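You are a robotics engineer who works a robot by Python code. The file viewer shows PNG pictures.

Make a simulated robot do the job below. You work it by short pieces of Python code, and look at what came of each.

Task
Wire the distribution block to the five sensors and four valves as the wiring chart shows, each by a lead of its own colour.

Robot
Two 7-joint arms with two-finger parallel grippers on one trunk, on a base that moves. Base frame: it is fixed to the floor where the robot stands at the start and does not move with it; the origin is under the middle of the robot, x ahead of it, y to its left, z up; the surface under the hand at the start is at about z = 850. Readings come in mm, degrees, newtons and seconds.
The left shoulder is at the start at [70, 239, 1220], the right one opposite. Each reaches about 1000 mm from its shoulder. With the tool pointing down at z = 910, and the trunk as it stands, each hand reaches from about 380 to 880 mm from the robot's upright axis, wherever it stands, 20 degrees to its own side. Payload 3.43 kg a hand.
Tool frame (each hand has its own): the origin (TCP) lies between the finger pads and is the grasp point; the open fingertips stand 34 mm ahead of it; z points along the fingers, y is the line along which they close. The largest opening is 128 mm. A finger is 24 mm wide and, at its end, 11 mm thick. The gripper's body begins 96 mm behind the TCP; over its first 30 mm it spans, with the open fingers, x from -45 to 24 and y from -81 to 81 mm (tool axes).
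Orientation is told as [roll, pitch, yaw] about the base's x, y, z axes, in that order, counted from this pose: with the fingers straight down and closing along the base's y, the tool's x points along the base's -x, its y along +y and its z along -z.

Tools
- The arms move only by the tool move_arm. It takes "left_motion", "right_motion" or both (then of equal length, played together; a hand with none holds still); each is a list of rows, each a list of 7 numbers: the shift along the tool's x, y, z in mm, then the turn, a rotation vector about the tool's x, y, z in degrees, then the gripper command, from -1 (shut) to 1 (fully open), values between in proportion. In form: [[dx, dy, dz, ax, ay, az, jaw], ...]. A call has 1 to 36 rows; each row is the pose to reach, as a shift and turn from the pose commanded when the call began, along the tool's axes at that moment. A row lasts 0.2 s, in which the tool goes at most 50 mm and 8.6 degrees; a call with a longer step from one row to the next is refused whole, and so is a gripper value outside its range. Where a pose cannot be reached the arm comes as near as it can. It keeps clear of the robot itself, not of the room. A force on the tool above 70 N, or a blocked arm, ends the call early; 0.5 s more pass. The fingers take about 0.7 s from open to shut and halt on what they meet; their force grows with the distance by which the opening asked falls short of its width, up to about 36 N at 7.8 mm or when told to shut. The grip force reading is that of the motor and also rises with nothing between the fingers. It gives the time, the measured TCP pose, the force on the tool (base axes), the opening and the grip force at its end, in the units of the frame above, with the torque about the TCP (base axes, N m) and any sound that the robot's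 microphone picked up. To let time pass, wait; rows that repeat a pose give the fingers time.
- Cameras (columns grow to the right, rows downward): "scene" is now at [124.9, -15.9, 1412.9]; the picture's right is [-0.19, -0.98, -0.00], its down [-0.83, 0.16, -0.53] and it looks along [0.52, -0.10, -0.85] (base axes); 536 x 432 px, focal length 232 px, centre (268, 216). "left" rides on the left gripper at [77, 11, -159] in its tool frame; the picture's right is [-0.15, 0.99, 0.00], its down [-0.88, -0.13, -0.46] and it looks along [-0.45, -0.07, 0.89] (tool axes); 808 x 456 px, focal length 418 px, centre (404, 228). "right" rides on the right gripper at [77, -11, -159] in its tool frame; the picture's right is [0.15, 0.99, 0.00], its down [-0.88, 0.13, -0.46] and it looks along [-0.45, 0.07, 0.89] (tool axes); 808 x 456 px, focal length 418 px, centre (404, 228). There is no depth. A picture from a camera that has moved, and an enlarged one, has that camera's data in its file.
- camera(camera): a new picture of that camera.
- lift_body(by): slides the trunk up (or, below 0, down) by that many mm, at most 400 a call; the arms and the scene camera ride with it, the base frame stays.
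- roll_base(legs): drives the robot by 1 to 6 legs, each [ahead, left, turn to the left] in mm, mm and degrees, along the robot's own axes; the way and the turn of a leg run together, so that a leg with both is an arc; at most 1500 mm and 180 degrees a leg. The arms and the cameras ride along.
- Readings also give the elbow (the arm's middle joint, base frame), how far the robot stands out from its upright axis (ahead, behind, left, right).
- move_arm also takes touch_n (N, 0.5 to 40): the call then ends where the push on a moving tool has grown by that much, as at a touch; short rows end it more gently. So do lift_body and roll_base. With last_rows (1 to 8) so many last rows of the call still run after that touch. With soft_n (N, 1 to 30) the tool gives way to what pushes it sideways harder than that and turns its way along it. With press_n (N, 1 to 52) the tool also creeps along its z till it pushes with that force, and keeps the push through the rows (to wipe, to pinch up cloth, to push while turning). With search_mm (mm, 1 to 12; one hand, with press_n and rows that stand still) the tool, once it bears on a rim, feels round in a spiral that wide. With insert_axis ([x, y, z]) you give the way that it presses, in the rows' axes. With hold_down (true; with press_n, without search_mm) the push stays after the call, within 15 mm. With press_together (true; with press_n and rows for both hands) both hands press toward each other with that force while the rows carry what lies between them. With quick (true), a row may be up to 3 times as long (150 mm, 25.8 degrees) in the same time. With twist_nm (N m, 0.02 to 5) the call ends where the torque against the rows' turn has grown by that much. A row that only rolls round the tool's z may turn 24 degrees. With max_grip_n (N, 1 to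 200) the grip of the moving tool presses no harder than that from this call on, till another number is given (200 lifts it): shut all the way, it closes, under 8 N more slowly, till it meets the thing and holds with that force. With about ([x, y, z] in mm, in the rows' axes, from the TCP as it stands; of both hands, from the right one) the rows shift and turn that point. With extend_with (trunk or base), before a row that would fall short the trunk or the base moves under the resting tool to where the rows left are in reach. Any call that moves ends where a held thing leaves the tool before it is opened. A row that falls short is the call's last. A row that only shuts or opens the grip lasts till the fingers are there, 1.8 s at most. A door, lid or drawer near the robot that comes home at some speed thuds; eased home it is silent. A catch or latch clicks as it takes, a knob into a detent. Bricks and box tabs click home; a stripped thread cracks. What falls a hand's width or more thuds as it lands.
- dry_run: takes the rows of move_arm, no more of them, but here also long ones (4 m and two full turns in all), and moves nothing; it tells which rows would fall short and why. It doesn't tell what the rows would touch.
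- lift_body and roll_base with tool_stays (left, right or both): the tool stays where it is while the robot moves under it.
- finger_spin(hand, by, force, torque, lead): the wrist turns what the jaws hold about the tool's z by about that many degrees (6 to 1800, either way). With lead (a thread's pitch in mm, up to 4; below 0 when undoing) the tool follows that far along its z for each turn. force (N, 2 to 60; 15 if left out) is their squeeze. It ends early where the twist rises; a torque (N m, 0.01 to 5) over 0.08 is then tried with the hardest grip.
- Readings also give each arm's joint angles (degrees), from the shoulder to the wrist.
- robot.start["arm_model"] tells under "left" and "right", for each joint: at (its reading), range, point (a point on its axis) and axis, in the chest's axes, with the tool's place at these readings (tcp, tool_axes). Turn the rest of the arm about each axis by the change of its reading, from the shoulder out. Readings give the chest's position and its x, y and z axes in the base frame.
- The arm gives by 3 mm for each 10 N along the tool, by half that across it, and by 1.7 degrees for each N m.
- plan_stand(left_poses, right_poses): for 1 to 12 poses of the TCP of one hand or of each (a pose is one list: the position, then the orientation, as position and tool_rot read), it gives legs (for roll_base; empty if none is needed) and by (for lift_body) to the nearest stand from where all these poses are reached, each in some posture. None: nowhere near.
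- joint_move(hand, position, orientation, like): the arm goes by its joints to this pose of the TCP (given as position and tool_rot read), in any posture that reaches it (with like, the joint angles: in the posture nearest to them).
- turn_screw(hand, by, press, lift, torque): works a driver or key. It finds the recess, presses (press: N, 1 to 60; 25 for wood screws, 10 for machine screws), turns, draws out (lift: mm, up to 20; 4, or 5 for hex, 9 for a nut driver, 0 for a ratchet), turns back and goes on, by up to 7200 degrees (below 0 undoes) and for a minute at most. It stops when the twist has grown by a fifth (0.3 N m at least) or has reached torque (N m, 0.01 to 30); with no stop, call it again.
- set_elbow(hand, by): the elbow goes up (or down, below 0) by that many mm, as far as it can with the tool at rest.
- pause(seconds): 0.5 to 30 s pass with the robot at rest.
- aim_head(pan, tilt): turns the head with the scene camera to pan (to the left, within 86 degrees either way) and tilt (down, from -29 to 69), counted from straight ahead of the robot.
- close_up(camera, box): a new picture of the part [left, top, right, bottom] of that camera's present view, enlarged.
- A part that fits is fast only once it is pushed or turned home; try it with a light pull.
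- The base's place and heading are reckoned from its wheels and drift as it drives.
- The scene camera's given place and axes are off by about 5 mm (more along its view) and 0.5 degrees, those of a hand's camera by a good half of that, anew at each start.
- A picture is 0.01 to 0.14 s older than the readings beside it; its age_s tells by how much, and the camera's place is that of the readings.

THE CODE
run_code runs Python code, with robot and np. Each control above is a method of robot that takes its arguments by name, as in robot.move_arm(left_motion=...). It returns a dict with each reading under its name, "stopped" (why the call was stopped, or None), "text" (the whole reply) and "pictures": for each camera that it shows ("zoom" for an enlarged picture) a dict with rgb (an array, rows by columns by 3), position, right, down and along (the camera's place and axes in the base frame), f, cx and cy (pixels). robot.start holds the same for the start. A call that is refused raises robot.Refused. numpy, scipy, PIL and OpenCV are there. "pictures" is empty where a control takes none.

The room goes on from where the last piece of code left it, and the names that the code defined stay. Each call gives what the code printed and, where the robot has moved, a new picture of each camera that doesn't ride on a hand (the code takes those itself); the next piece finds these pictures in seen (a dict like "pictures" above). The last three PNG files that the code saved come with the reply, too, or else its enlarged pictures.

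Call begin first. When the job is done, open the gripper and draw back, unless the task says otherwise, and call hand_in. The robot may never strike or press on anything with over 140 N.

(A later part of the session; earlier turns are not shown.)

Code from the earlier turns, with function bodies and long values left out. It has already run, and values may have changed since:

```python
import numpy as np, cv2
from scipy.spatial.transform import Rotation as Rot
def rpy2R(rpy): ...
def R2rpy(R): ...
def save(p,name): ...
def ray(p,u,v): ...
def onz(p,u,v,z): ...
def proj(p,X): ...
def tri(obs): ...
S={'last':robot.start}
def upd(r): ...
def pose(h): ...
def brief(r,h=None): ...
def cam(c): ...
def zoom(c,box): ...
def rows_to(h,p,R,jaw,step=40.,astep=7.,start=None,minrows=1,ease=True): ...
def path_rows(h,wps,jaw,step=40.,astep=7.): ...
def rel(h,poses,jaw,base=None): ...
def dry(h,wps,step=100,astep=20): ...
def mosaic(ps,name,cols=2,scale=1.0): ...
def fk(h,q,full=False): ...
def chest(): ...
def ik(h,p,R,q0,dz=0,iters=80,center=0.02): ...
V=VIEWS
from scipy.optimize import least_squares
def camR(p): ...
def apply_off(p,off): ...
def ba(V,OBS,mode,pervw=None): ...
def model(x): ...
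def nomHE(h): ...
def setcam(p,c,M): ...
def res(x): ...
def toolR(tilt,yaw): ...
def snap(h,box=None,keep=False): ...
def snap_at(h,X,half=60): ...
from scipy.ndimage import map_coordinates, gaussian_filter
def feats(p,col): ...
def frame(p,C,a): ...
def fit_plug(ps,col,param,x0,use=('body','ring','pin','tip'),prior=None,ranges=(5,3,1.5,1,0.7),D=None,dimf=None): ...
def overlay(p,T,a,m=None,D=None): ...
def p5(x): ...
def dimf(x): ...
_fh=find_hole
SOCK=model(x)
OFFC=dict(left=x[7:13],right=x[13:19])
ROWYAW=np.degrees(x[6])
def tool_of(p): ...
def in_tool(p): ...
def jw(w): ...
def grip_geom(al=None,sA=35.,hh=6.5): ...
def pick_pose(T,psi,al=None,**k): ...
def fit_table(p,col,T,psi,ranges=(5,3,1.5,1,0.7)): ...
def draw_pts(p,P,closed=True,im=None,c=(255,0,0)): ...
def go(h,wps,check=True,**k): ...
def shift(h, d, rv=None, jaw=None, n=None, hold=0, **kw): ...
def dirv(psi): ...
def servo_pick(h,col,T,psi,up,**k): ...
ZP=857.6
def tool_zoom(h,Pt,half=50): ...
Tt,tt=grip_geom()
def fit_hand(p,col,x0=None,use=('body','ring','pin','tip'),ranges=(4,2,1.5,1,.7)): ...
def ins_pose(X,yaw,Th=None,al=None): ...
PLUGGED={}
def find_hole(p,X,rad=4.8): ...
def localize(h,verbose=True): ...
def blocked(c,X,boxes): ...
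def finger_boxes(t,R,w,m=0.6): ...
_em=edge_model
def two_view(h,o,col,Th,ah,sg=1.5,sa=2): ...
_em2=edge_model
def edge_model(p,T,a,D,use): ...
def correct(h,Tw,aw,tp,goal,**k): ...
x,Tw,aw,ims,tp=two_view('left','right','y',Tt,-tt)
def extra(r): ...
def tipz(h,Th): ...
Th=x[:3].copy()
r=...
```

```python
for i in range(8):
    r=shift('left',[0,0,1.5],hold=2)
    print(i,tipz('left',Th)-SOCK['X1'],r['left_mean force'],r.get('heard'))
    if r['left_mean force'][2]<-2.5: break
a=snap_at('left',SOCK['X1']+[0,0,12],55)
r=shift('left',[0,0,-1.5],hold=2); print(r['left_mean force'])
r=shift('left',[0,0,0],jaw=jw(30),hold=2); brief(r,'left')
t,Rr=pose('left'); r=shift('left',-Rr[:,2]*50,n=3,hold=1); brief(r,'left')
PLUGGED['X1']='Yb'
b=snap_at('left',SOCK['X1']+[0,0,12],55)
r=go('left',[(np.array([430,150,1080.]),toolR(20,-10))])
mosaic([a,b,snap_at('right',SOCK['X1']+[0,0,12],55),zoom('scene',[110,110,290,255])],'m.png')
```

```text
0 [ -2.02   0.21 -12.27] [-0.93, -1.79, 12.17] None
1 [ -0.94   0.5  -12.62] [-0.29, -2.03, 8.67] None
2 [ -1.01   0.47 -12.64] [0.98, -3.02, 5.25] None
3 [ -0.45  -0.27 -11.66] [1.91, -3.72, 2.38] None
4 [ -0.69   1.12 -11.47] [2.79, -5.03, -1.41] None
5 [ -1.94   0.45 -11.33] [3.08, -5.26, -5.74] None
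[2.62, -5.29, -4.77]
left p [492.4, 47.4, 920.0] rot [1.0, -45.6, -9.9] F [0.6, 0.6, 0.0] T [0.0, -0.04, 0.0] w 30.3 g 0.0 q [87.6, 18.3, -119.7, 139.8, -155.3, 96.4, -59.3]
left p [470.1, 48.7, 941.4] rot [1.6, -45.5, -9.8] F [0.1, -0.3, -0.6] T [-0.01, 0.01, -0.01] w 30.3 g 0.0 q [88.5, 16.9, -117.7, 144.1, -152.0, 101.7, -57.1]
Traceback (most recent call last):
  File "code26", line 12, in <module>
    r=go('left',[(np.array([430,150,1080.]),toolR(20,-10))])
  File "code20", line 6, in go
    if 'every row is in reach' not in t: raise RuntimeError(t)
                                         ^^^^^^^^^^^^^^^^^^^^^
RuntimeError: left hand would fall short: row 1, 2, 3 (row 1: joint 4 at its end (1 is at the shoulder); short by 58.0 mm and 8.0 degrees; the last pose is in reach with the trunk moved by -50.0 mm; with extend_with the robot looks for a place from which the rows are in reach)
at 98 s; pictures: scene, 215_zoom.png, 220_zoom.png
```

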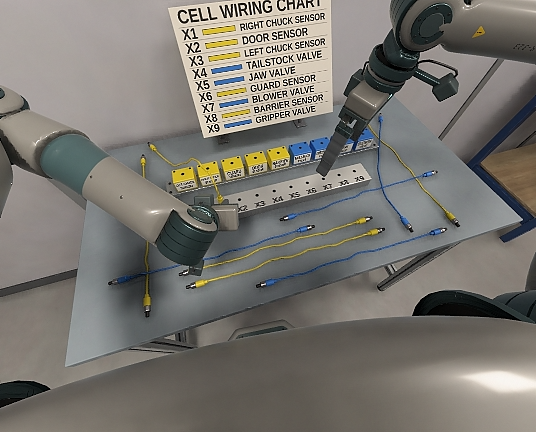

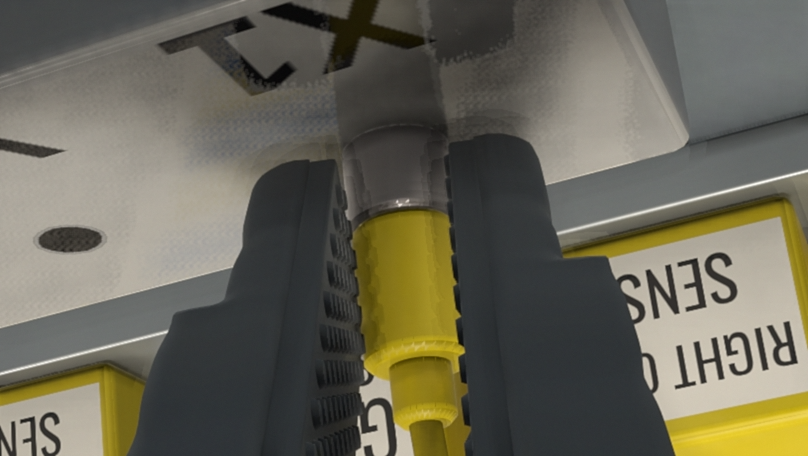

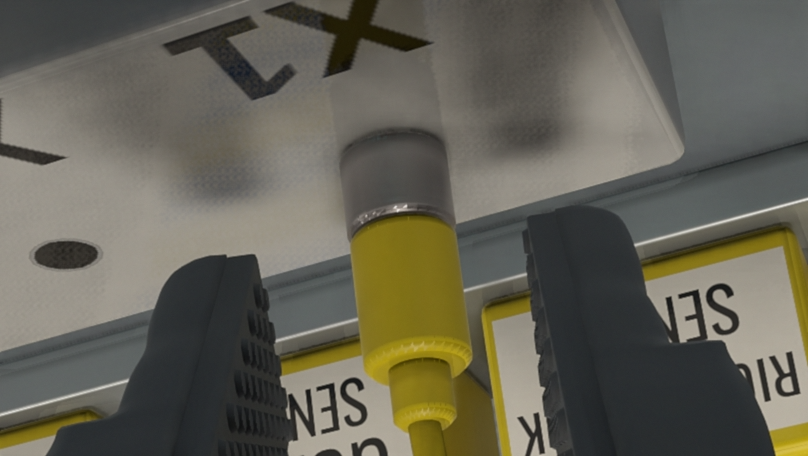

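```python
def best_ik(h,p,R,dx=0,dz=0):
    best=(-1,None)
    for q0 in([100,40,-90,115,-90,90,-100],[100,40,-90,115,-90,90,60],[90,50,-100,115,-130,70,-60]):
        q,err,m,el=ik(h,np.array(p)+[dx,0,0],R,q0,dz,iters=45)
        if err<1 and m>best[0]: best=(m,q)
    return best
for dx in(100,160):
  for h in('left','right'):
    s=''
    for k in('X1','X3','X5','X7','X9','D1','D5','D9'):
        m,q=best_ik(h,*ins_pose(SOCK[k],ROWYAW),dx); s+=' %s:%.0f'%(k,m)
    for nm,T,psi in [('YcL',[351,166],96),('YcR',[411,-376],-84),('BaL',[356,335],96),('BaR',[418,-204],-84),('BbL',[286,-16],96),('BbR',[338,-566],-84),('BcL',[459,-114],98),('BcR',[539,-664],-82),('YaF',[802,295],6),('YbF',[840,260],40),('YaN',[265,238],186),('BdF',[872,-622],-16),('BdN',[350,-468],164),('YeF',[880,-542],7),('YeN',[342,-609],187)]:
        m,q=best_ik(h,*pick_pose(T+[ZP],psi),dx); s+=' %s:%.0f'%(nm,m)
    print(dx,h,s)
```

```text
100 left  X1:23 X3:23 X5:11 X7:-1 X9:-1 D1:21 D5:13 D9:-1 YcL:7 YcR:19 BaL:1 BaR:38 BbL:4 BbR:-1 BcL:-1 BcR:-1 YaF:22 YbF:32 YaN:21 BdF:-1 BdN:-1 YeF:-1 YeN:-1
100 right  X1:20 X3:14 X5:11 X7:13 X9:20 D1:21 D5:21 D9:33 YcL:31 YcR:1 BaL:25 BaR:-1 BbL:13 BbR:4 BcL:47 BcR:26 YaF:-1 YbF:-1 YaN:-1 BdF:-1 BdN:7 YeF:-1 YeN:-1
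160 left  X1:23 X3:25 X5:12 X7:-1 X9:-1 D1:24 D5:11 D9:-1 YcL:-1 YcR:18 BaL:-1 BaR:40 BbL:3 BbR:-1 BcL:-1 BcR:-1 YaF:32 YbF:-1 YaN:17 BdF:-1 BdN:-1 YeF:-1 YeN:-1
160 right  X1:21 X3:16 X5:14 X7:17 X9:25 D1:20 D5:26 D9:24 YcL:41 YcR:9 BaL:24 BaR:1 BbL:23 BbR:8 BcL:53 BcR:31 YaF:-1 YbF:-1 YaN:-1 BdF:-1 BdN:2 YeF:-1 YeN:-1
at 98 s; pictures: none, as the robot has not moved
```

```python
r=upd(robot.roll_base(legs=[[-90,0,0]])); print(r['stopped'],r['robot x, y, heading']); brief(r)
def reloc(ps):
    global SOCK,ROWYAW
    c=np.mean(list(SOCK.values()),0)
    def tf(x,X): return c+Rot.from_euler('z',x[2],degrees=True).apply(X-c)+[x[0],x[1],0]
    x=np.zeros(3+6*len(ps))
    for it in range(2):
        obs=[]
        for i,p in enumerate(ps):
            for k,X in SOCK.items():
                if k in PLUGGED: continue
                f=find_hole(p,tf(x,X))
                if f is not None: obs.append((i,k,f[0]))
        def res(x):
            o=x[3:].reshape(-1,6); q=[apply_off(p,oo) for p,oo in zip(ps,o)]
            return np.concatenate([(o/[.4,.4,.4,.06,.06,.06]).ravel(),x[:3]/[10,10,1]]+[(proj(q[i],tf(x,SOCK[k]))-uv)/0.1 for i,k,uv in obs])
        s=least_squares(res,x,loss='soft_l1'); x=s.x
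    print('reloc',x[:3],len(obs),'holes',x[3:].reshape(-1,6))
    if len(obs)>=3: SOCK={k:tf(x,X) for k,X in SOCK.items()}; ROWYAW+=x[2]
    return len(obs)
a=snap('left');b=snap('right'); reloc([a,b])
r=go('left',[(np.array([430,130,1080.]),toolR(10,-10))])
c=snap('left')
mosaic([a,b,c,zoom('scene',[110,90,290,235])],'m.png')
```

```text
None [-87.9, -1.4, -0.2]
left p [384.1, 50.0, 940.4] rot [1.7, -45.4, -9.7] F [-0.4, -0.2, -0.1] T [-0.05, 0.0, 0.01] w 30.3 g 0.0 q [88.5, 16.8, -117.7, 144.1, -151.9, 101.8, -57.1]
right p [394.2, -248.5, 1077.1] rot [0.0, -10.3, 40.5] F [0.3, -0.2, -1.6] T [0.04, 0.03, 0.01] w 127.8 g 0.1 q [99.1, 58.3, -86.4, 131.4, -84.7, 86.8, -146.7]
reloc [0.95 0.71 0.11] 10 holes [[ 0.27  0.    0.15  0.    0.1  -0.  ]
 [ 0.01 -0.05 -1.04 -0.01 -0.07 -0.02]]
left p [430.9, 132.2, 1080.6] rot [-0.1, -10.2, -10.1] F [0.0, 0.1, -0.1] T [0.03, 0.01, 0.02] w 30.3 g 0.0 q [110.1, 36.9, -100.5, 124.7, -86.0, 79.8, -103.4]
at 102 s; pictures: scene, m.png
```

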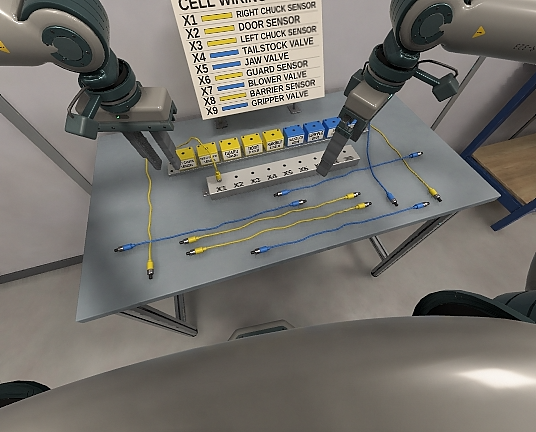

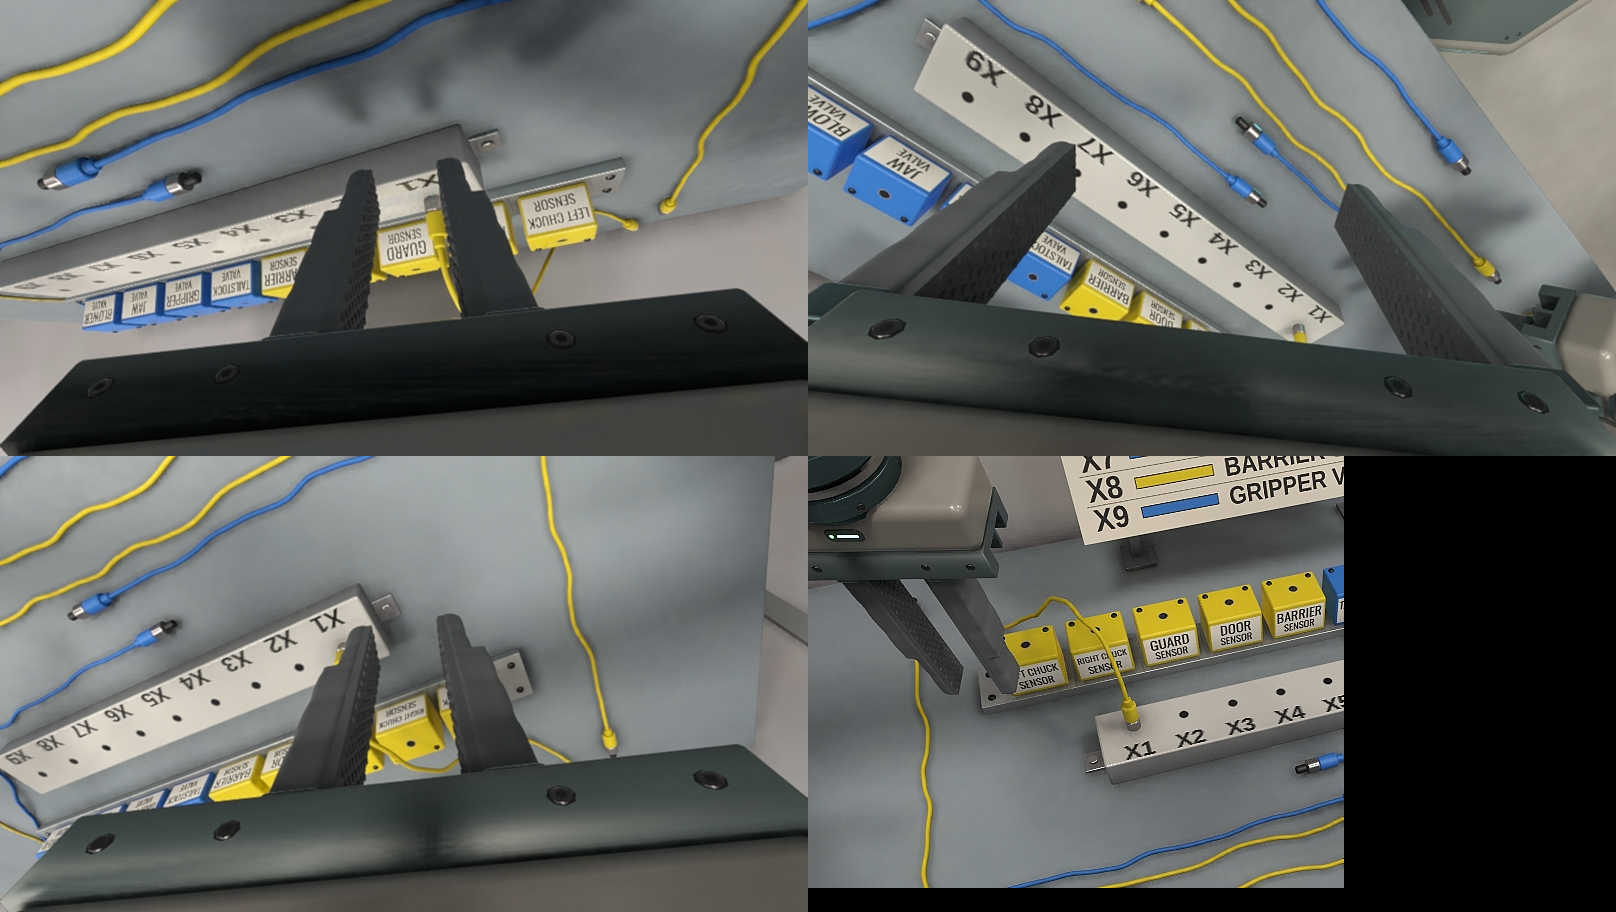

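```python
Sc0=robot.start['pictures']['scene']; Sn=snap('scene')
print('chart BL',tri([(Sc0,202,134),(V[5],486,218),(V[6],458,319)][:2]))
print('chart BR',tri([(Sc0,333,107),(V[4],250,260),(V[11],335,225),(V[6],30,123)]))
print('leg L',onz(Sc0,225,139,850),'leg R',onz(Sc0,300,121,850))
wps=[([560,280,1130],toolR(0,90)),([680,270,1100],toolR(0,180)),([720,220,1050],toolR(-25,215))]
r=go('left',wps,jaw=jw(30))
a=snap('left'); mosaic([a,zoom('scene',[110,90,290,235])],'m.png')
```

```text
chart BL (array([735.18,  71.71, 950.52]), [[-1.0, 0.8], [-3.6, 2.0]])
chart BR (array([ 764.63, -350.36,  957.49]), [[-1.6, 3.6], [-8.6, 2.4], [2.1, 1.9], [-2.8, 8.1]])
leg L [827.59   6.18 850.  ] leg R [ 875.72 -288.04  850.  ]
Traceback (most recent call last):
  File "code29", line 7, in <module>
    r=go('left',wps,jaw=jw(30))
  File "code20", line 6, in go
    if 'every row is in reach' not in t: raise RuntimeError(t)
                                         ^^^^^^^^^^^^^^^^^^^^^
RuntimeError: left hand would fall short: row 17, 18, 19, 20, 21 (row 17: joint 7 at its end (1 is at the shoulder); short by 7.0 mm and 151.0 degrees; another posture of the arm reaches the last pose; with extend_with the robot looks for a place from which the rows are in reach)
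at 102 s; pictures: scene
```

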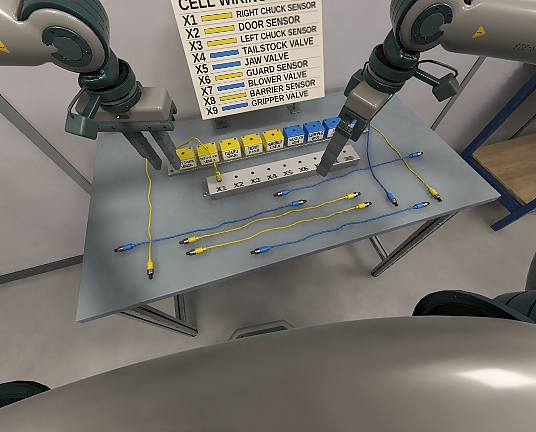

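```python
def rel(h,poses,jaw,base=None):
    p0,Rr=pose(h) if base is None else base; rows=[]; prev=np.zeros(3)
    for p,R in poses:
        rv=Rot.from_matrix(Rr.T@R).as_rotvec(degrees=True); n=np.linalg.norm(rv)
        if n>1e-6: rv=min([rv*(n+k*360)/n for k in(-2,-1,0,1)],key=lambda v:np.linalg.norm(v-prev))
        prev=rv; rows.append([float(x) for x in [*(Rr.T@(p-p0)),*rv,jaw]])
    return rows
Vc=[apply_off(p,OFFC[p['hand']]) for p in V]
BL=tri([(Vc[5],486,218),(Vc[6],457,319)]); BR=tri([(Vc[4],249,260),(Vc[11],335,225),(Vc[6],30,123),(Vc[5],50,267)]); print(BL,BR)
upd(robot.aim_head(pan=-11,tilt=40))
z=snap('scene'); save(z,'z0.png')
zz=snap('scene',[140,200,400,330]); save(zz,'z1.png')
print({k:np.round(proj(zz,X),0).tolist() for k,X in SOCK.items()})
```

```text
(array([715.58,  63.84, 957.08]), [[-2.8, 0.3], [2.8, 1.2]]) (array([ 760.64, -349.29,  957.9 ]), [[-4.5, -1.4], [2.8, 0.1], [2.3, 1.6], [0.4, 2.2]])
{'X1': [163.0, 215.0], 'D1': [94.0, 160.0], 'X2': [198.0, 207.0], 'D2': [141.0, 150.0], 'X3': [231.0, 199.0], 'D3': [187.0, 141.0], 'X4': [264.0, 191.0], 'D4': [230.0, 132.0], 'X5': [295.0, 184.0], 'D5': [272.0, 123.0], 'X6': [326.0, 176.0], 'D6': [312.0, 115.0], 'X7': [356.0, 169.0], 'D7': [350.0, 107.0], 'X8': [384.0, 162.0], 'D8': [387.0, 99.0], 'X9': [412.0, 156.0], 'D9': [422.0, 92.0]}
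at 103 s; pictures: scene, z0.png, z1.png
```

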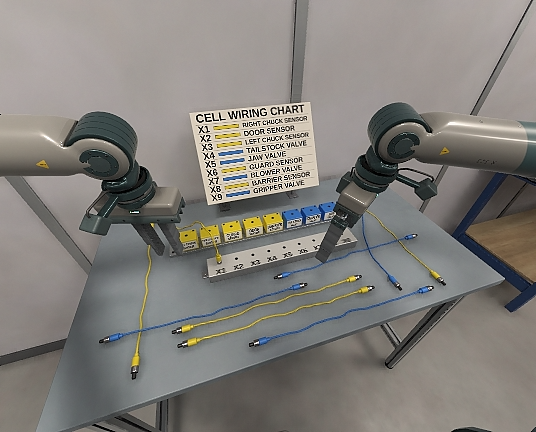

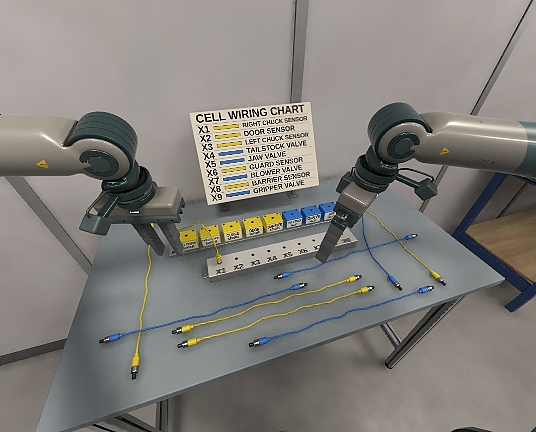

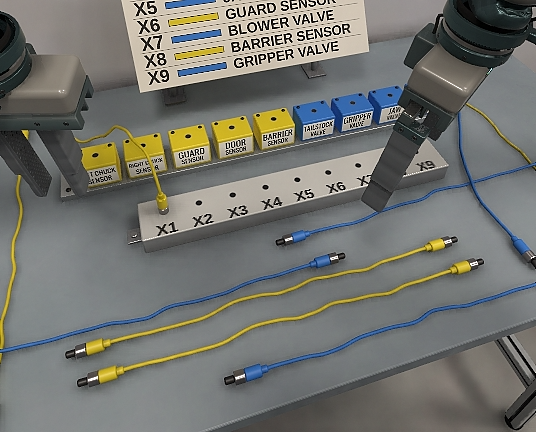

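```python
eu=dirv(ROWYAW); ev=dirv(ROWYAW+90)   # across the rows (away), along the rows (left)
BL=BL[0];BR=BR[0]
for B,(u,v) in[(BL,(189,111)),(BR,(310,101))]:
    o,d=ray(z,u,v); X=o+d*((B-o)@ev)/(d@ev); print(X,(X-SOCK['D5'])@eu,(B-SOCK['D5'])@eu,(B-SOCK['D5'])@ev)
upd(robot.aim_head(pan=-11,tilt=50))
wps=[([560,280,1130],toolR(0,90)),([650,270,1100],toolR(0,180)),([720,240,1050],toolR(-25,205))]
r=go('left',wps,jaw=jw(30))
a=snap('left'); mosaic([a,zoom('scene',[110,90,290,235])],'m.png')
```

```text
[ 889.99   83.3  1224.18] 250.76607690964403 75.27249666036091 206.23527399474756
[ 901.97 -333.53 1232.05] 216.45856704555842 74.26124060806407 -209.346615476102
left p [718.8, 237.6, 1050.3] rot [0.2, 25.2, -154.6] F [-0.1, -0.3, 0.3] T [0.0, -0.02, 0.01] w 30.3 g 0.1 q [111.6, 24.1, -125.5, 76.8, -89.7, 62.5, 77.6]
at 113 s; pictures: scene, m.png
```

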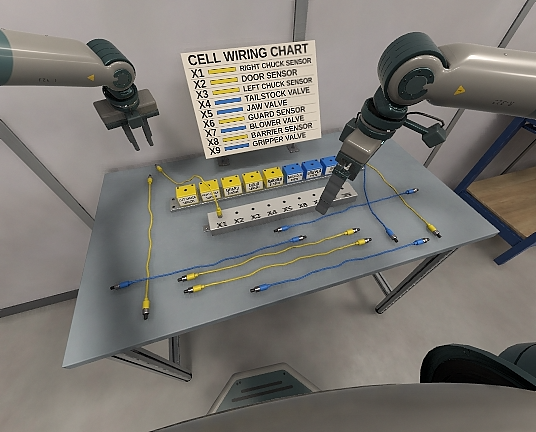

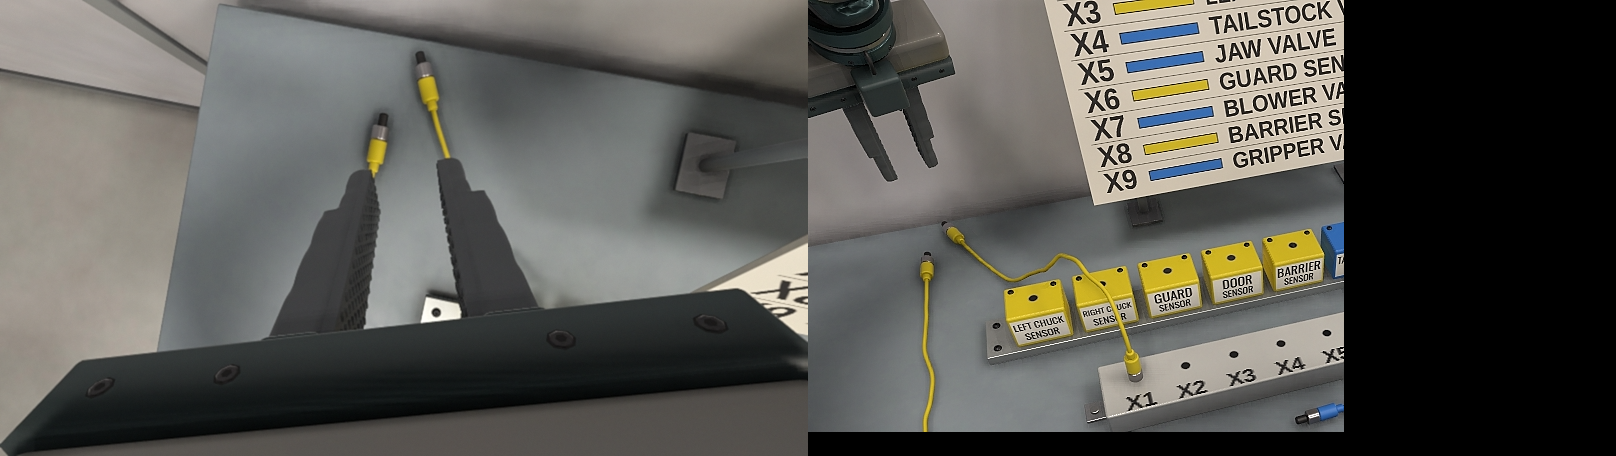

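```python
print('far edge',onz(a,219,4,850),onz(a,806,107,850))
def uvz(X):
    X=np.atleast_2d(X); d=X-SOCK['D5']; return np.c_[d@dirv(ROWYAW),d@dirv(ROWYAW+90),X[:,2]]
def from_uv(u,v,z): 
    X=SOCK['D5']+u*dirv(ROWYAW)+v*dirv(ROWYAW+90); X[2]=z; return X
print(uvz(onz(a,219,4,850)),uvz(onz(a,806,107,850)))
def boxpts(lo,hi,st=15):
    g=np.meshgrid(*[np.linspace(l,h,max(2,int((h-l)/st)+2)) for l,h in zip(lo,hi)],indexing='ij'); P=np.stack(g,-1).reshape(-1,3)
    return P[((P==lo)|(P==hi)).any(1)]
def hand_pts(w):
    F=[boxpts(np.array([-12,min(s*w/2,s*(w/2+th)),z0]),np.array([12,max(s*w/2,s*(w/2+th)),z1]),8) for s in(1,-1) for z0,z1,th in[(-3,34,11),(-96,-3,19)]]
    B=[boxpts(np.array([-45,-81,-160]),np.array([24,81,-96])),boxpts(np.array([45,-38,-210]),np.array([112,38,-145])),boxpts(np.array([-52,-52,-290]),np.array([52,52,-160]))]
    return np.vstack(F),np.vstack(B)
def dbox(P,lo,hi): 
    d=np.maximum(np.array(lo)-P,P-np.array(hi)); return np.linalg.norm(np.maximum(d,0),axis=1)+np.minimum(d.max(1),0)
def clear(p,R,w=30,skip=()):
    out={}
    for nm,P in zip(('f','b'),hand_pts(w)):
        Q=uvz(P@R.T+p); c,s=np.cos(np.radians(30)),np.sin(np.radians(30)); du,dz=Q[:,0]-74,Q[:,2]-957
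        out[nm+'chart']=dbox(np.c_[du*c-dz*s,Q[:,1],du*s+dz*c],[0,-212,0],[15,210,325]).min()
        out[nm+'wall']=(245-Q[:,0]).min()
        out[nm+'dev']=dbox(Q,[-30,-330,850],[30,330,907.5]).min(); out[nm+'block']=dbox(Q,[-158,-240,850],[-95,240,882.5]).min()
        if nm=='b': out['table']=Q[:,2].min()-850
        dd=[dbox(Q,uvz(SOCK[k])[0]-[7,7,0],uvz(SOCK[k])[0]+[7,7,42]).min() for k in PLUGGED if k not in skip]
        if dd: out[nm+'plug']=min(dd)
    return out
def clear_path(h,wps,w=30,skip=()):
    m={}
    for p,R in path_rows(h,wps,0,20,6):
        for k,v in clear(p,R,w,skip).items(): m[k]=min(m.get(k,1e9),v)
    return {k:int(round(v)) for k,v in m.items() if v<60}
def rough(p,tip,boot,col):
    T=onz(p,*tip,ZP); B=onz(p,*boot,ZP); psi=np.degrees(np.arctan2(*(T-B)[1::-1]))
    pz=snap_at(p['hand'],T-25*dirv(psi),60); T,psi,info=fit_table(pz,col,T,psi); print('plug',T,round(psi,1),info['inl'],'/',info['n'])
    return T,psi,overlay(pz,*p5([*T,psi,0]),info['M'][0])
T,psi,im=rough(a,(420,51),(433,112),'y'); save(im,'m.png')
p,R=pick_pose(T,psi); print(p,R2rpy(R))
for yaw in(275,290,305):
    wps=[(p+[0,0,40],R),(p,R),(p+[0,0,60],R),(np.array([720,190,1030.]),toolR(0,250)),ins_pose(SOCK['D2']+[0,0,40],yaw),ins_pose(SOCK['D2']+[0,0,-12],yaw)]
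    print(yaw,dry('left',wps)['text'],clear_path('left',wps))
```

```text
far edge [847.47 471.8  850.  ] [906.23 -43.89 850.  ]
[[251.58 597.06 850.  ]] [[252.81  78.03 850.  ]]
plug [854.64 281.95 857.6 ] 31.7 41 / 41
[811.63 255.38 883.63] [   0.    45.  -148.3]
275 every row is in reach {'fchart': 47, 'fwall': 13, 'fdev': 6, 'bchart': 36, 'bwall': 50, 'bdev': 56}
290 every row is in reach {'fchart': 49, 'fwall': 13, 'fdev': 6, 'bchart': 36, 'bwall': 50, 'bdev': 56}
305 every row is in reach {'fchart': 51, 'fwall': 13, 'fdev': 6, 'bchart': 36, 'bwall': 50, 'bdev': 56}
at 113 s; pictures: scene, m.png
```

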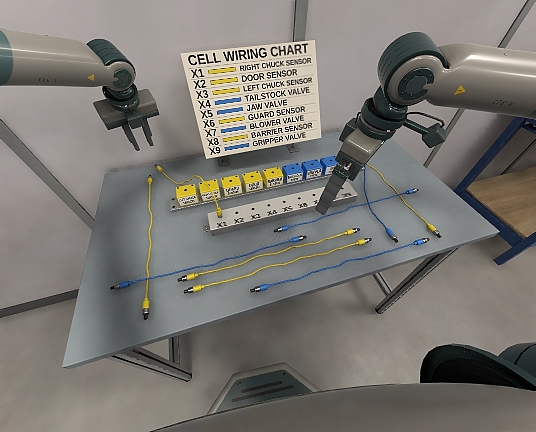

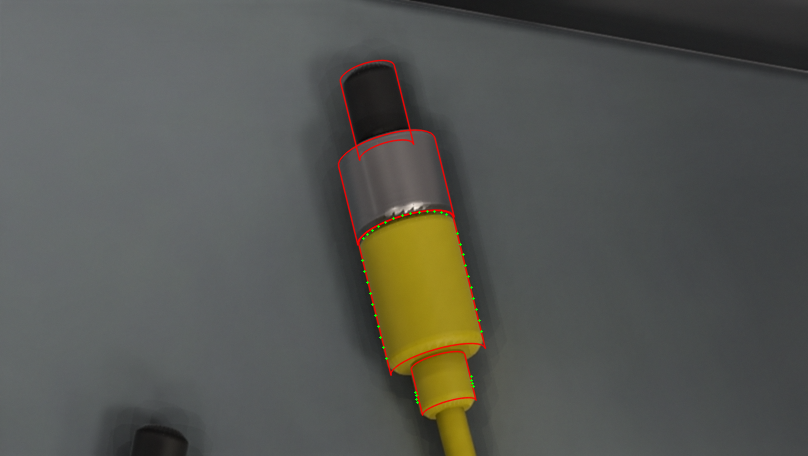

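```python
def pick(h,col,T,psi,lift=50,w=30,**k):
    p,R=pick_pose(T,psi,**k)
    go(h,[(p+[0,0,35],R)],jaw=jw(w),quiet=True,step=30,astep=6); shift(h,[0,0,0],hold=1)
    T,psi,d,rv,pz,info=servo_pick(h,col,T,psi,9,**k)
    if info['inl']<22 or np.linalg.norm(d[:2])>12: save(overlay(pz,*p5([*T,psi,0]),info['M'][0]),'bad.png'); raise RuntimeError('plug fit poor')
    r=shift(h,d,rv,n=3,hold=1,touch_n=4)
    if r['stopped']: raise RuntimeError('touched early '+r['text'])
    T,psi,d,rv,pz,info=servo_pick(h,col,T,psi,4,**k)
    if info['inl']<22 or np.linalg.norm(d[:2])>4: save(overlay(pz,*p5([*T,psi,0]),info['M'][0]),'bad.png'); raise RuntimeError('plug fit poor')
    r=shift(h,d,rv,hold=1)
    r=shift(h,[0,0,-9],n=9,touch_n=2.5); t,Rr=tool_of(snap(h)); zA=(t+Rr@np.array([-12,0,34]))[2]; print('touch',bool(r['stopped']),'corner z',round(zA,1),r[h+'_force'])
    if not r['stopped'] or zA>852.2: raise RuntimeError('no proper touch')
    shift(h,[0,0,0.5]); r=shift(h,[0,0,0],jaw=-1,hold=3); print('grip',r[h+'_width'],r[h+'_gripper_force'],r[h+'_force'])
    if not 11.5<r[h+'_width']<15: raise RuntimeError('odd grip')
    r=shift(h,[0,0,lift],n=4,hold=1); print('lifted',r[h+'_width'],r[h+'_force'])
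    return overlay(pz,*p5([*T,psi,0]),info['M'][0])
im=pick('left','y',T,psi)
wps=[(np.array([740,210,1010.]),toolR(-15,235)),(np.array([680,150,1040.]),toolR(15,270)),ins_pose(SOCK['D2']+[0,0,50],290),ins_pose(SOCK['D2']+[0,0,15],290)]
print(clear_path('left',wps,14))
r=go('left',wps,step=20,astep=6)
mosaic([im,snap('left'),snap('right'),zoom('scene',[130,120,290,250])],'m.png')
```

```text
plug [853.74 282.07 857.6 ] 31.4 41 / 41 move [ -3.22   0.15 -25.  ] [-0.38 -0.11 -0.27]
plug [853.04 282.14 857.6 ] 30.5 31 / 41 move [ 0.13 -2.35 -4.77] [ 0.17  0.1  -1.1 ]
touch True corner z 849.4 [0.1, -1.0, 0.4]
grip 13.2 36.3 [-0.5, -0.2, 0.0]
lifted 13.2 [0.1, -0.2, -0.4]
{'fchart': 56, 'fwall': 29, 'fdev': 33, 'bchart': 36, 'bwall': 52}
left p [630.4, 95.4, 973.6] rot [-0.1, -44.6, -70.0] F [0.6, 0.7, 0.1] T [-0.01, 0.04, 0.03] w 13.2 g 36.0 q [83.3, 39.6, -93.0, 89.3, -74.0, 41.8, 149.3]
at 128 s; pictures: scene, m.png
```

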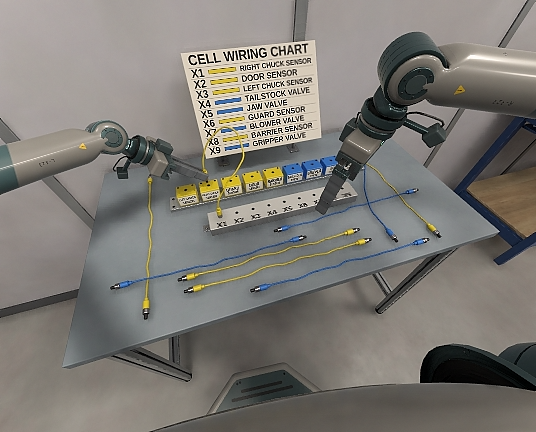

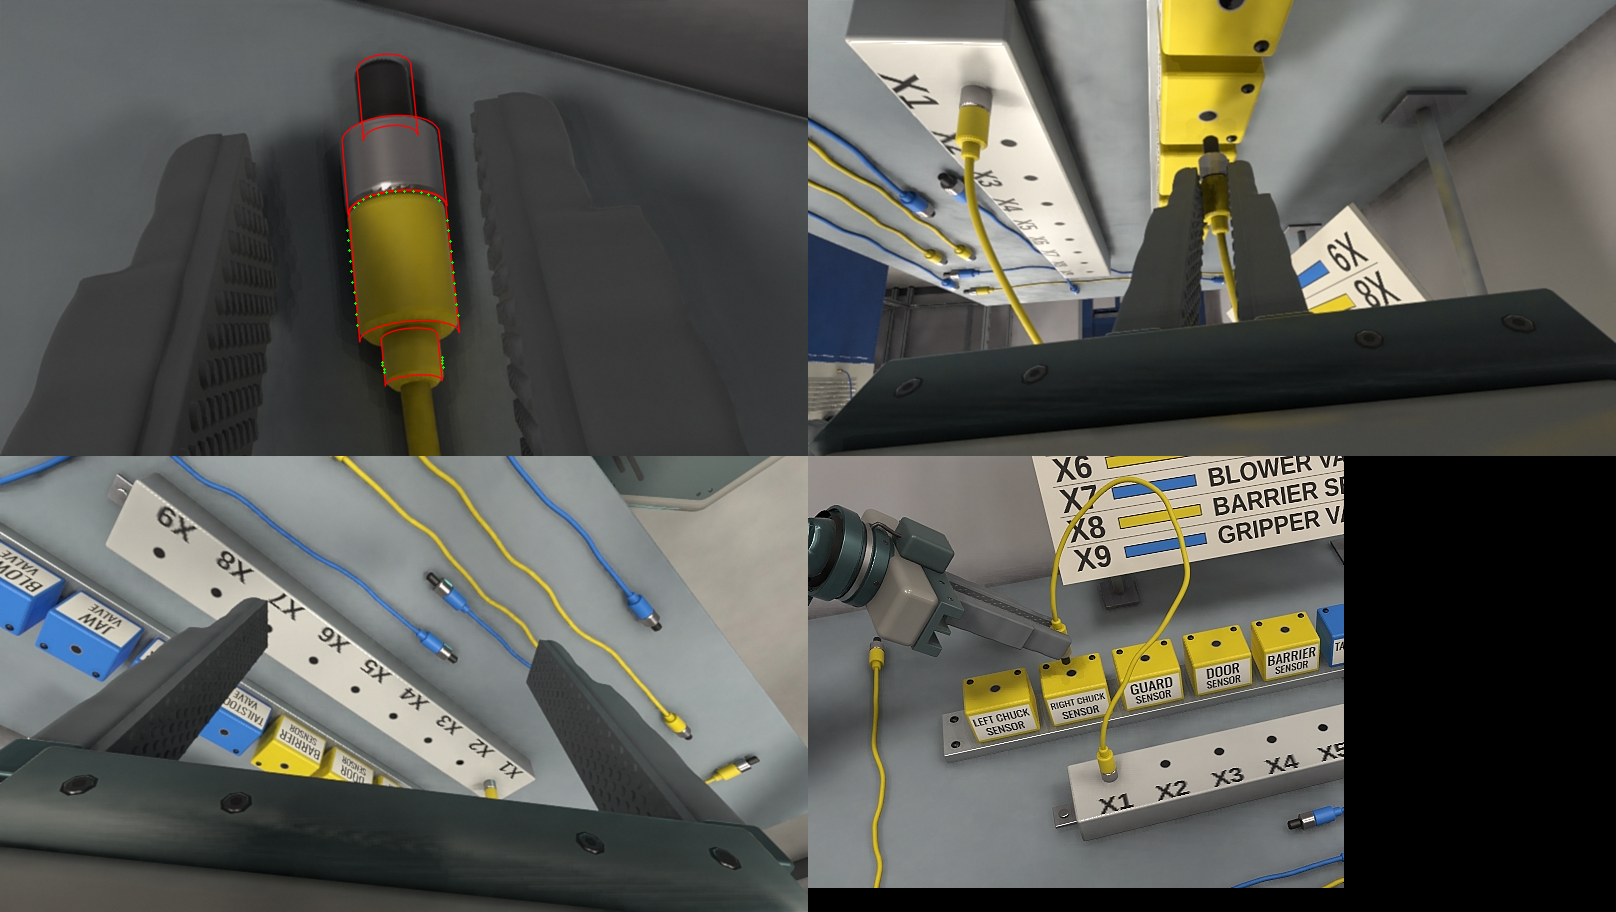

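```python
def localize(h,verbose=True,near=None):
    if h=='scene':
        p0=snap(h); u,v=proj(p0,near); ps=[snap(h,[np.clip(u+du-55,0,426),v-36,np.clip(u+du-55,0,426)+110,v+52]) for du in(-40,40)]
    else: p0=snap(h); ps=[p0]
    sig=np.array([.4,.4,.4,.06,.06,.06]) if h!='scene' else np.array([5,5,5,.5,.5,.5])
    o=np.zeros(6) if h!='scene' else S.get('sceneoff',np.zeros(6))
    for it in range(2 if h=='scene' else 1):
        obs=[]
        for p in ps:
            q=apply_off(p,o)
            for k,X in SOCK.items():
                if k in PLUGGED: continue
                f=find_hole(q,X)
                if f is None and h=='scene' and it==0:
                    f=_fh(q,X,4.8)
                    if f is not None: f=(f[0]+.5,0)
                if f is not None: obs.append((p,k,f[0]))
        o0=o.copy()
        def res(o): return np.concatenate([(o-(o0 if h=='scene' else 0))/sig]+[(proj(apply_off(p,o),SOCK[k])-uv)/0.12 for p,k,uv in obs])
        s=least_squares(res,o,loss='soft_l1'); o=s.x
    if h=='scene' and len(obs)>=5: S['sceneoff']=o
    S['nloc_'+h]=len(obs)
    if verbose: print('loc',h,[k for _,k,_ in obs],o,'rms',round(float(np.sqrt((s.fun[6:]**2).mean())*0.12),2) if obs else None)
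    return apply_off(p0,o),o
def two_view(h,o,col,Th,ah,sg=1.0,sa=1.5,verbose=False):
    pf,oh=localize(h,verbose); t,Rr=tool_of(pf); Tw=t+Rr@Th; aw=Rr@ah
    boxes=finger_boxes(t,Rr,14.5)
    z1=apply_off(snap_at(h,Tw+aw*15,62),oh); z1['use']=('ring','pin','tip'); ps=[z1]
    if o:
        po,oo=localize(o,verbose,near=Tw); z2=apply_off(snap_at(o,Tw+aw*20,62),oo); z2['boxes']=boxes+(finger_boxes(*tool_of(po),S['last'][o+'_width'],1.5) if o!='scene' else []); ps.append(z2)
    def par(x):
        e,f=np.radians(x[3:5]); return t+Rr@np.array(x[:3]),Rr@-np.array([np.cos(e)*np.cos(f),np.sin(f),np.sin(e)*np.cos(f)])
    e0=np.degrees(np.arctan2(-ah[2],-ah[0])); G0=Th+35*ah
    def prior(x):
        T,a=par(x); G=Rr.T@(T+35*a-t); dG=G-G0; u=np.array([-ah[2],0,ah[0]])
        return [G[1]/0.5,x[4]/0.3,(x[3]-e0)/sa,dG@u/sg,dG@ah/2]
    x,info=fit_plug(ps,col,par,[*Th,e0,0],use=('body','ring','pin','tip','boot'),prior=prior,ranges=(3,2,1.5,1,.7))
    T,a=par(x); print('in hand',x,'G',Rr.T@(T+35*a-t),info['inl'],'/',info['n'],round(info['med'],2),'world',T,np.round(np.degrees(a[:2]),1))
    return x,T,a,[overlay(p,T,a,m) for p,m in zip(ps,info['M'])],(t,Rr)
x,Tw,aw,ims,tp=two_view('left','scene','y',Tt,-tt,verbose=True); print(Tw-SOCK['D2'])
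mosaic(ims,'m.png')
```

```text
loc left ['X2', 'D2', 'X3', 'X4'] [ 0.19  0.35  0.07  0.02 -0.01  0.07] rms 0.04
loc scene ['D1', 'D2', 'X2', 'D2', 'X3', 'D3', 'X4', 'D4', 'X5', 'D5', 'D6'] [ 4.93  4.8   5.59 -0.15 -0.57 -0.03] rms 0.03
in hand [19.17 -0.64 54.36 43.75 -0.03] G [-6.11 -0.62 30.16] 50 / 55 0.12 world [638.29  73.17 921.74] [ 0.6 -1.5]
[-0.73  2.   14.3 ]
at 128 s; pictures: m.png
```

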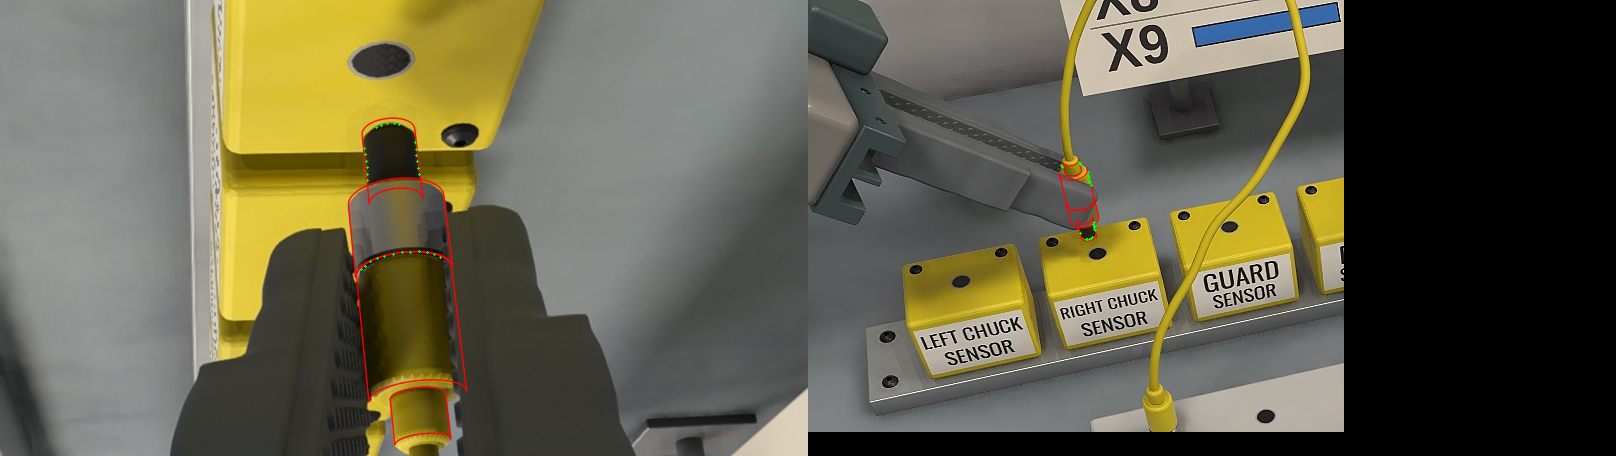

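```python
def axis_of(x):
    e,f=np.radians(x[3:5]); return -np.array([np.cos(e)*np.cos(f),np.sin(f),np.sin(e)*np.cos(f)])
def where(h,x,verbose=False):
    pf,oh=localize(h,verbose); t,Rr=tool_of(pf); return t+Rr@x[:3],Rr@axis_of(x),(t,Rr)
def centre(h,k,x,heights=(5,2.5)):
    for z in heights:
        Tw,aw,tp=where(h,x); correct(h,Tw,aw,tp,SOCK[k]+[0,0,z],n=2,hold=1)
    for i in range(3):
        Tw,aw,tp=where(h,x); e=Tw-SOCK[k]; print('off',e,np.round(np.degrees(aw[:2]),1),'holes',S['nloc_'+h])
        if np.hypot(*e[:2])<0.4 or i==2: break
        shift(h,[-e[0],-e[1],0],hold=1)
    return e
def push_home(h,k,x,z0):
    r=shift(h,[0,0,-z0-3.5],n=int(z0+4),touch_n=6); Tw,aw,tp=where(h,x); e=Tw-SOCK[k]; print('fed',e,r[h+'_force'],r['stopped'] and 'touch',r.get('heard'))
    if e[2]>-1.5: raise RuntimeError('pin is on the rim')
    heard=[]
    for i in range(12):
        r=shift(h,[0,0,-2],hold=2); F=r[h+'_mean force']; e=where(h,x)[0]-SOCK[k]
        if r.get('heard'): heard.append(r['heard'])
        print('  push',e,F,r.get('heard') or '')
        if (heard and F[2]>12) or F[2]>21: break
    if not heard: raise RuntimeError('no snap')
    # unload, then a light pull
    for i in range(10):
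        F=np.array(r[h+'_mean force']); tgt=np.array([0,0,-3.5]); d=(F-tgt)*np.array([.15,.15,.3]); d[2]=min(d[2],3)
        r=shift(h,d,hold=2); F=r[h+'_mean force']
        if r.get('heard'): print('HEARD',r['heard'])
        if F[2]<-2.5: break
    e=where(h,x)[0]-SOCK[k]; print('pull',F,'depth',e,r.get('heard') or '')
    if F[2]>-2.5 or e[2]>-10.5: raise RuntimeError('did not hold')
    r=shift(h,np.array(F)*[.15,.15,.35],hold=1)
    r=shift(h,[0,0,0],jaw=jw(28),hold=2); PLUGGED[k]=True
def back_off(h,d=55):
    r=shift(h,-pose(h)[1][:,2]*d,n=4,hold=1); print('backed',r[h+'_force'],r.get('heard') or '')
def seat_check(h,k,col):
    pf,oh=localize(h,False); z=apply_off(snap_at(h,SOCK[k]+[0,0,12],55),oh)
    return overlay(z,SOCK[k]-[0,0,12],np.array([0,0,1.]))
e=centre('left','D2',x)
push_home('left','D2',x,e[2]); back_off('left')
mosaic([seat_check('left','D2','y'),zoom('scene',[130,100,290,230])],'m.png')
```

```text
off [-0.72 -0.06  1.55] [ 0.3 -0.1] holes 3
off [-0.7  -0.15  1.45] [ 0.3 -0.1] holes 4
off [0.49 0.5  1.34] [ 0.3 -0.1] holes 4
fed [ 0.11 -0.39 -2.19] [-0.9, -0.7, 0.3] None None
  push [ 0.04 -0.05 -3.37] [-1.1, -1.81, 2.11] 
  push [ 0.09 -0.08 -5.55] [-2.8, -1.47, 3.78] 
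  push [ 0.04 -0.11 -6.23] [-2.74, -0.11, 4.94] 
  push [ 0.07 -0.16 -7.09] [-1.68, 0.51, 7.09] 
  push [ 0.1  -0.26 -7.83] [-3.76, 1.14, 8.85] 
  push [ 0.11 -0.38 -8.54] [-3.95, 1.64, 11.38] 
  push [  0.15  -0.54 -11.66] [-3.21, 0.52, 9.75] snap
  push [  0.06  -0.2  -12.48] [-2.44, -0.8, 10.86] 
  push [  0.1   -0.25 -12.4 ] [-2.59, -0.37, 13.62] 
pull [0.26, 0.23, -4.11] depth [ -0.    -0.21 -12.43] 
backed [-0.2, -0.5, 0.2]
at 147 s; pictures: scene, m.png
```

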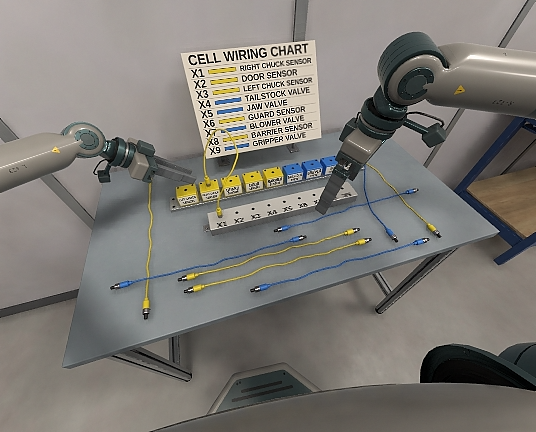

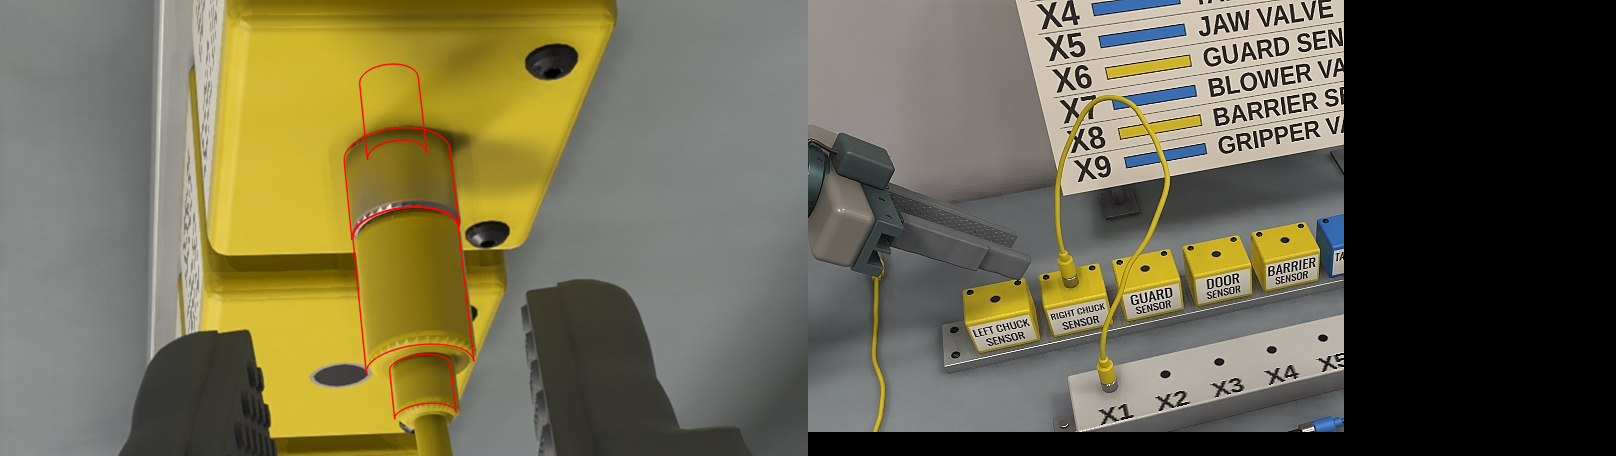

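```python
def save_state():
    pass
r=go('left',[(np.array([600,300,1100.]),toolR(25,270)),(np.array([520,400,1130.]),toolR(0,170)),(np.array([450,450,1130.]),toolR(0,60)),(np.array([420,450,1130.]),toolR(0,0))],quiet=True)
T=np.array([351,166,ZP]); psi=96; p,R=pick_pose(T,psi)
wps=[(np.array([350,-150,1080.]),toolR(-10,-20)),(p+[0,0,90],R)]
print(clear_path('right',wps))
r=go('right',wps,jaw=jw(26))
def footprint(p,T,psi,w,im=None):
    pp,R=pick_pose(T,psi)
    for s in(1,-1):
        P=[pp+R@np.array(v) for v in [(-12,s*w/2,26),(-12,s*(w/2+11),26),(-4,s*(w/2+11),34),(-4,s*w/2,34)]]
        P=[np.array([a[0],a[1],853]) for a in P]; im=draw_pts(p,P,im=im,c=(255,0,255))
    return im
def look_plug(h,col,T,psi,w=26,half=90):
    pz=snap_at(h,T-25*dirv(psi),half); T,psi,info=fit_table(pz,col,T,psi,ranges=(8,5,3,1.5,1,.7)); print('plug',T,round(psi,1),info['inl'],'/',info['n'])
    return T,psi,footprint(pz,T,psi,w,overlay(pz,*p5([*T,psi,0]),info['M'][0]))
T,psi,im=look_plug('right','y',T,psi)
mosaic([snap('right'),im],'m.png')
p,R=pick_pose(T,psi)
for yaw in(40,55,65):
    wps=[(p,R),(p+[0,0,60],R),(np.array([470,-20,1040.]),toolR(-10,-30)),ins_pose(SOCK['D3']+[-20,-50,70],yaw),ins_pose(SOCK['D3']+[0,0,15],yaw),ins_pose(SOCK['D3']+[0,0,-12],yaw)]
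    print(yaw,dry('right',wps)['text'],clear_path('right',wps,14))
```

```text
{}
right p [358.3, 115.4, 974.1] rot [0.0, 45.0, -83.9] F [-0.1, 0.2, 0.8] T [0.01, 0.02, 0.01] w 25.8 g 0.1 q [79.7, 24.9, -93.6, 120.8, -102.6, 43.0, 0.4]
plug [345.99 166.37 857.6 ] 96.6 35 / 41
40 every row is in reach {'fchart': 59, 'fdev': 6, 'fplug': 48, 'bblock': 55}
55 every row is in reach {'fchart': 56, 'fdev': 6, 'fplug': 50, 'bblock': 55}
65 right hand would fall short: row 12, 13, 14 (row 12: joint 7 at its end (1 is at the shoulder); short by 16.0 mm and 11.0 degrees; another posture of the arm reaches the last pose; with extend_with the robot looks for a place from which the rows are in reach) {'fchart': 55, 'fdev': 6, 'fplug': 52, 'bblock': 55}
at 164 s; pictures: scene, m.png
```

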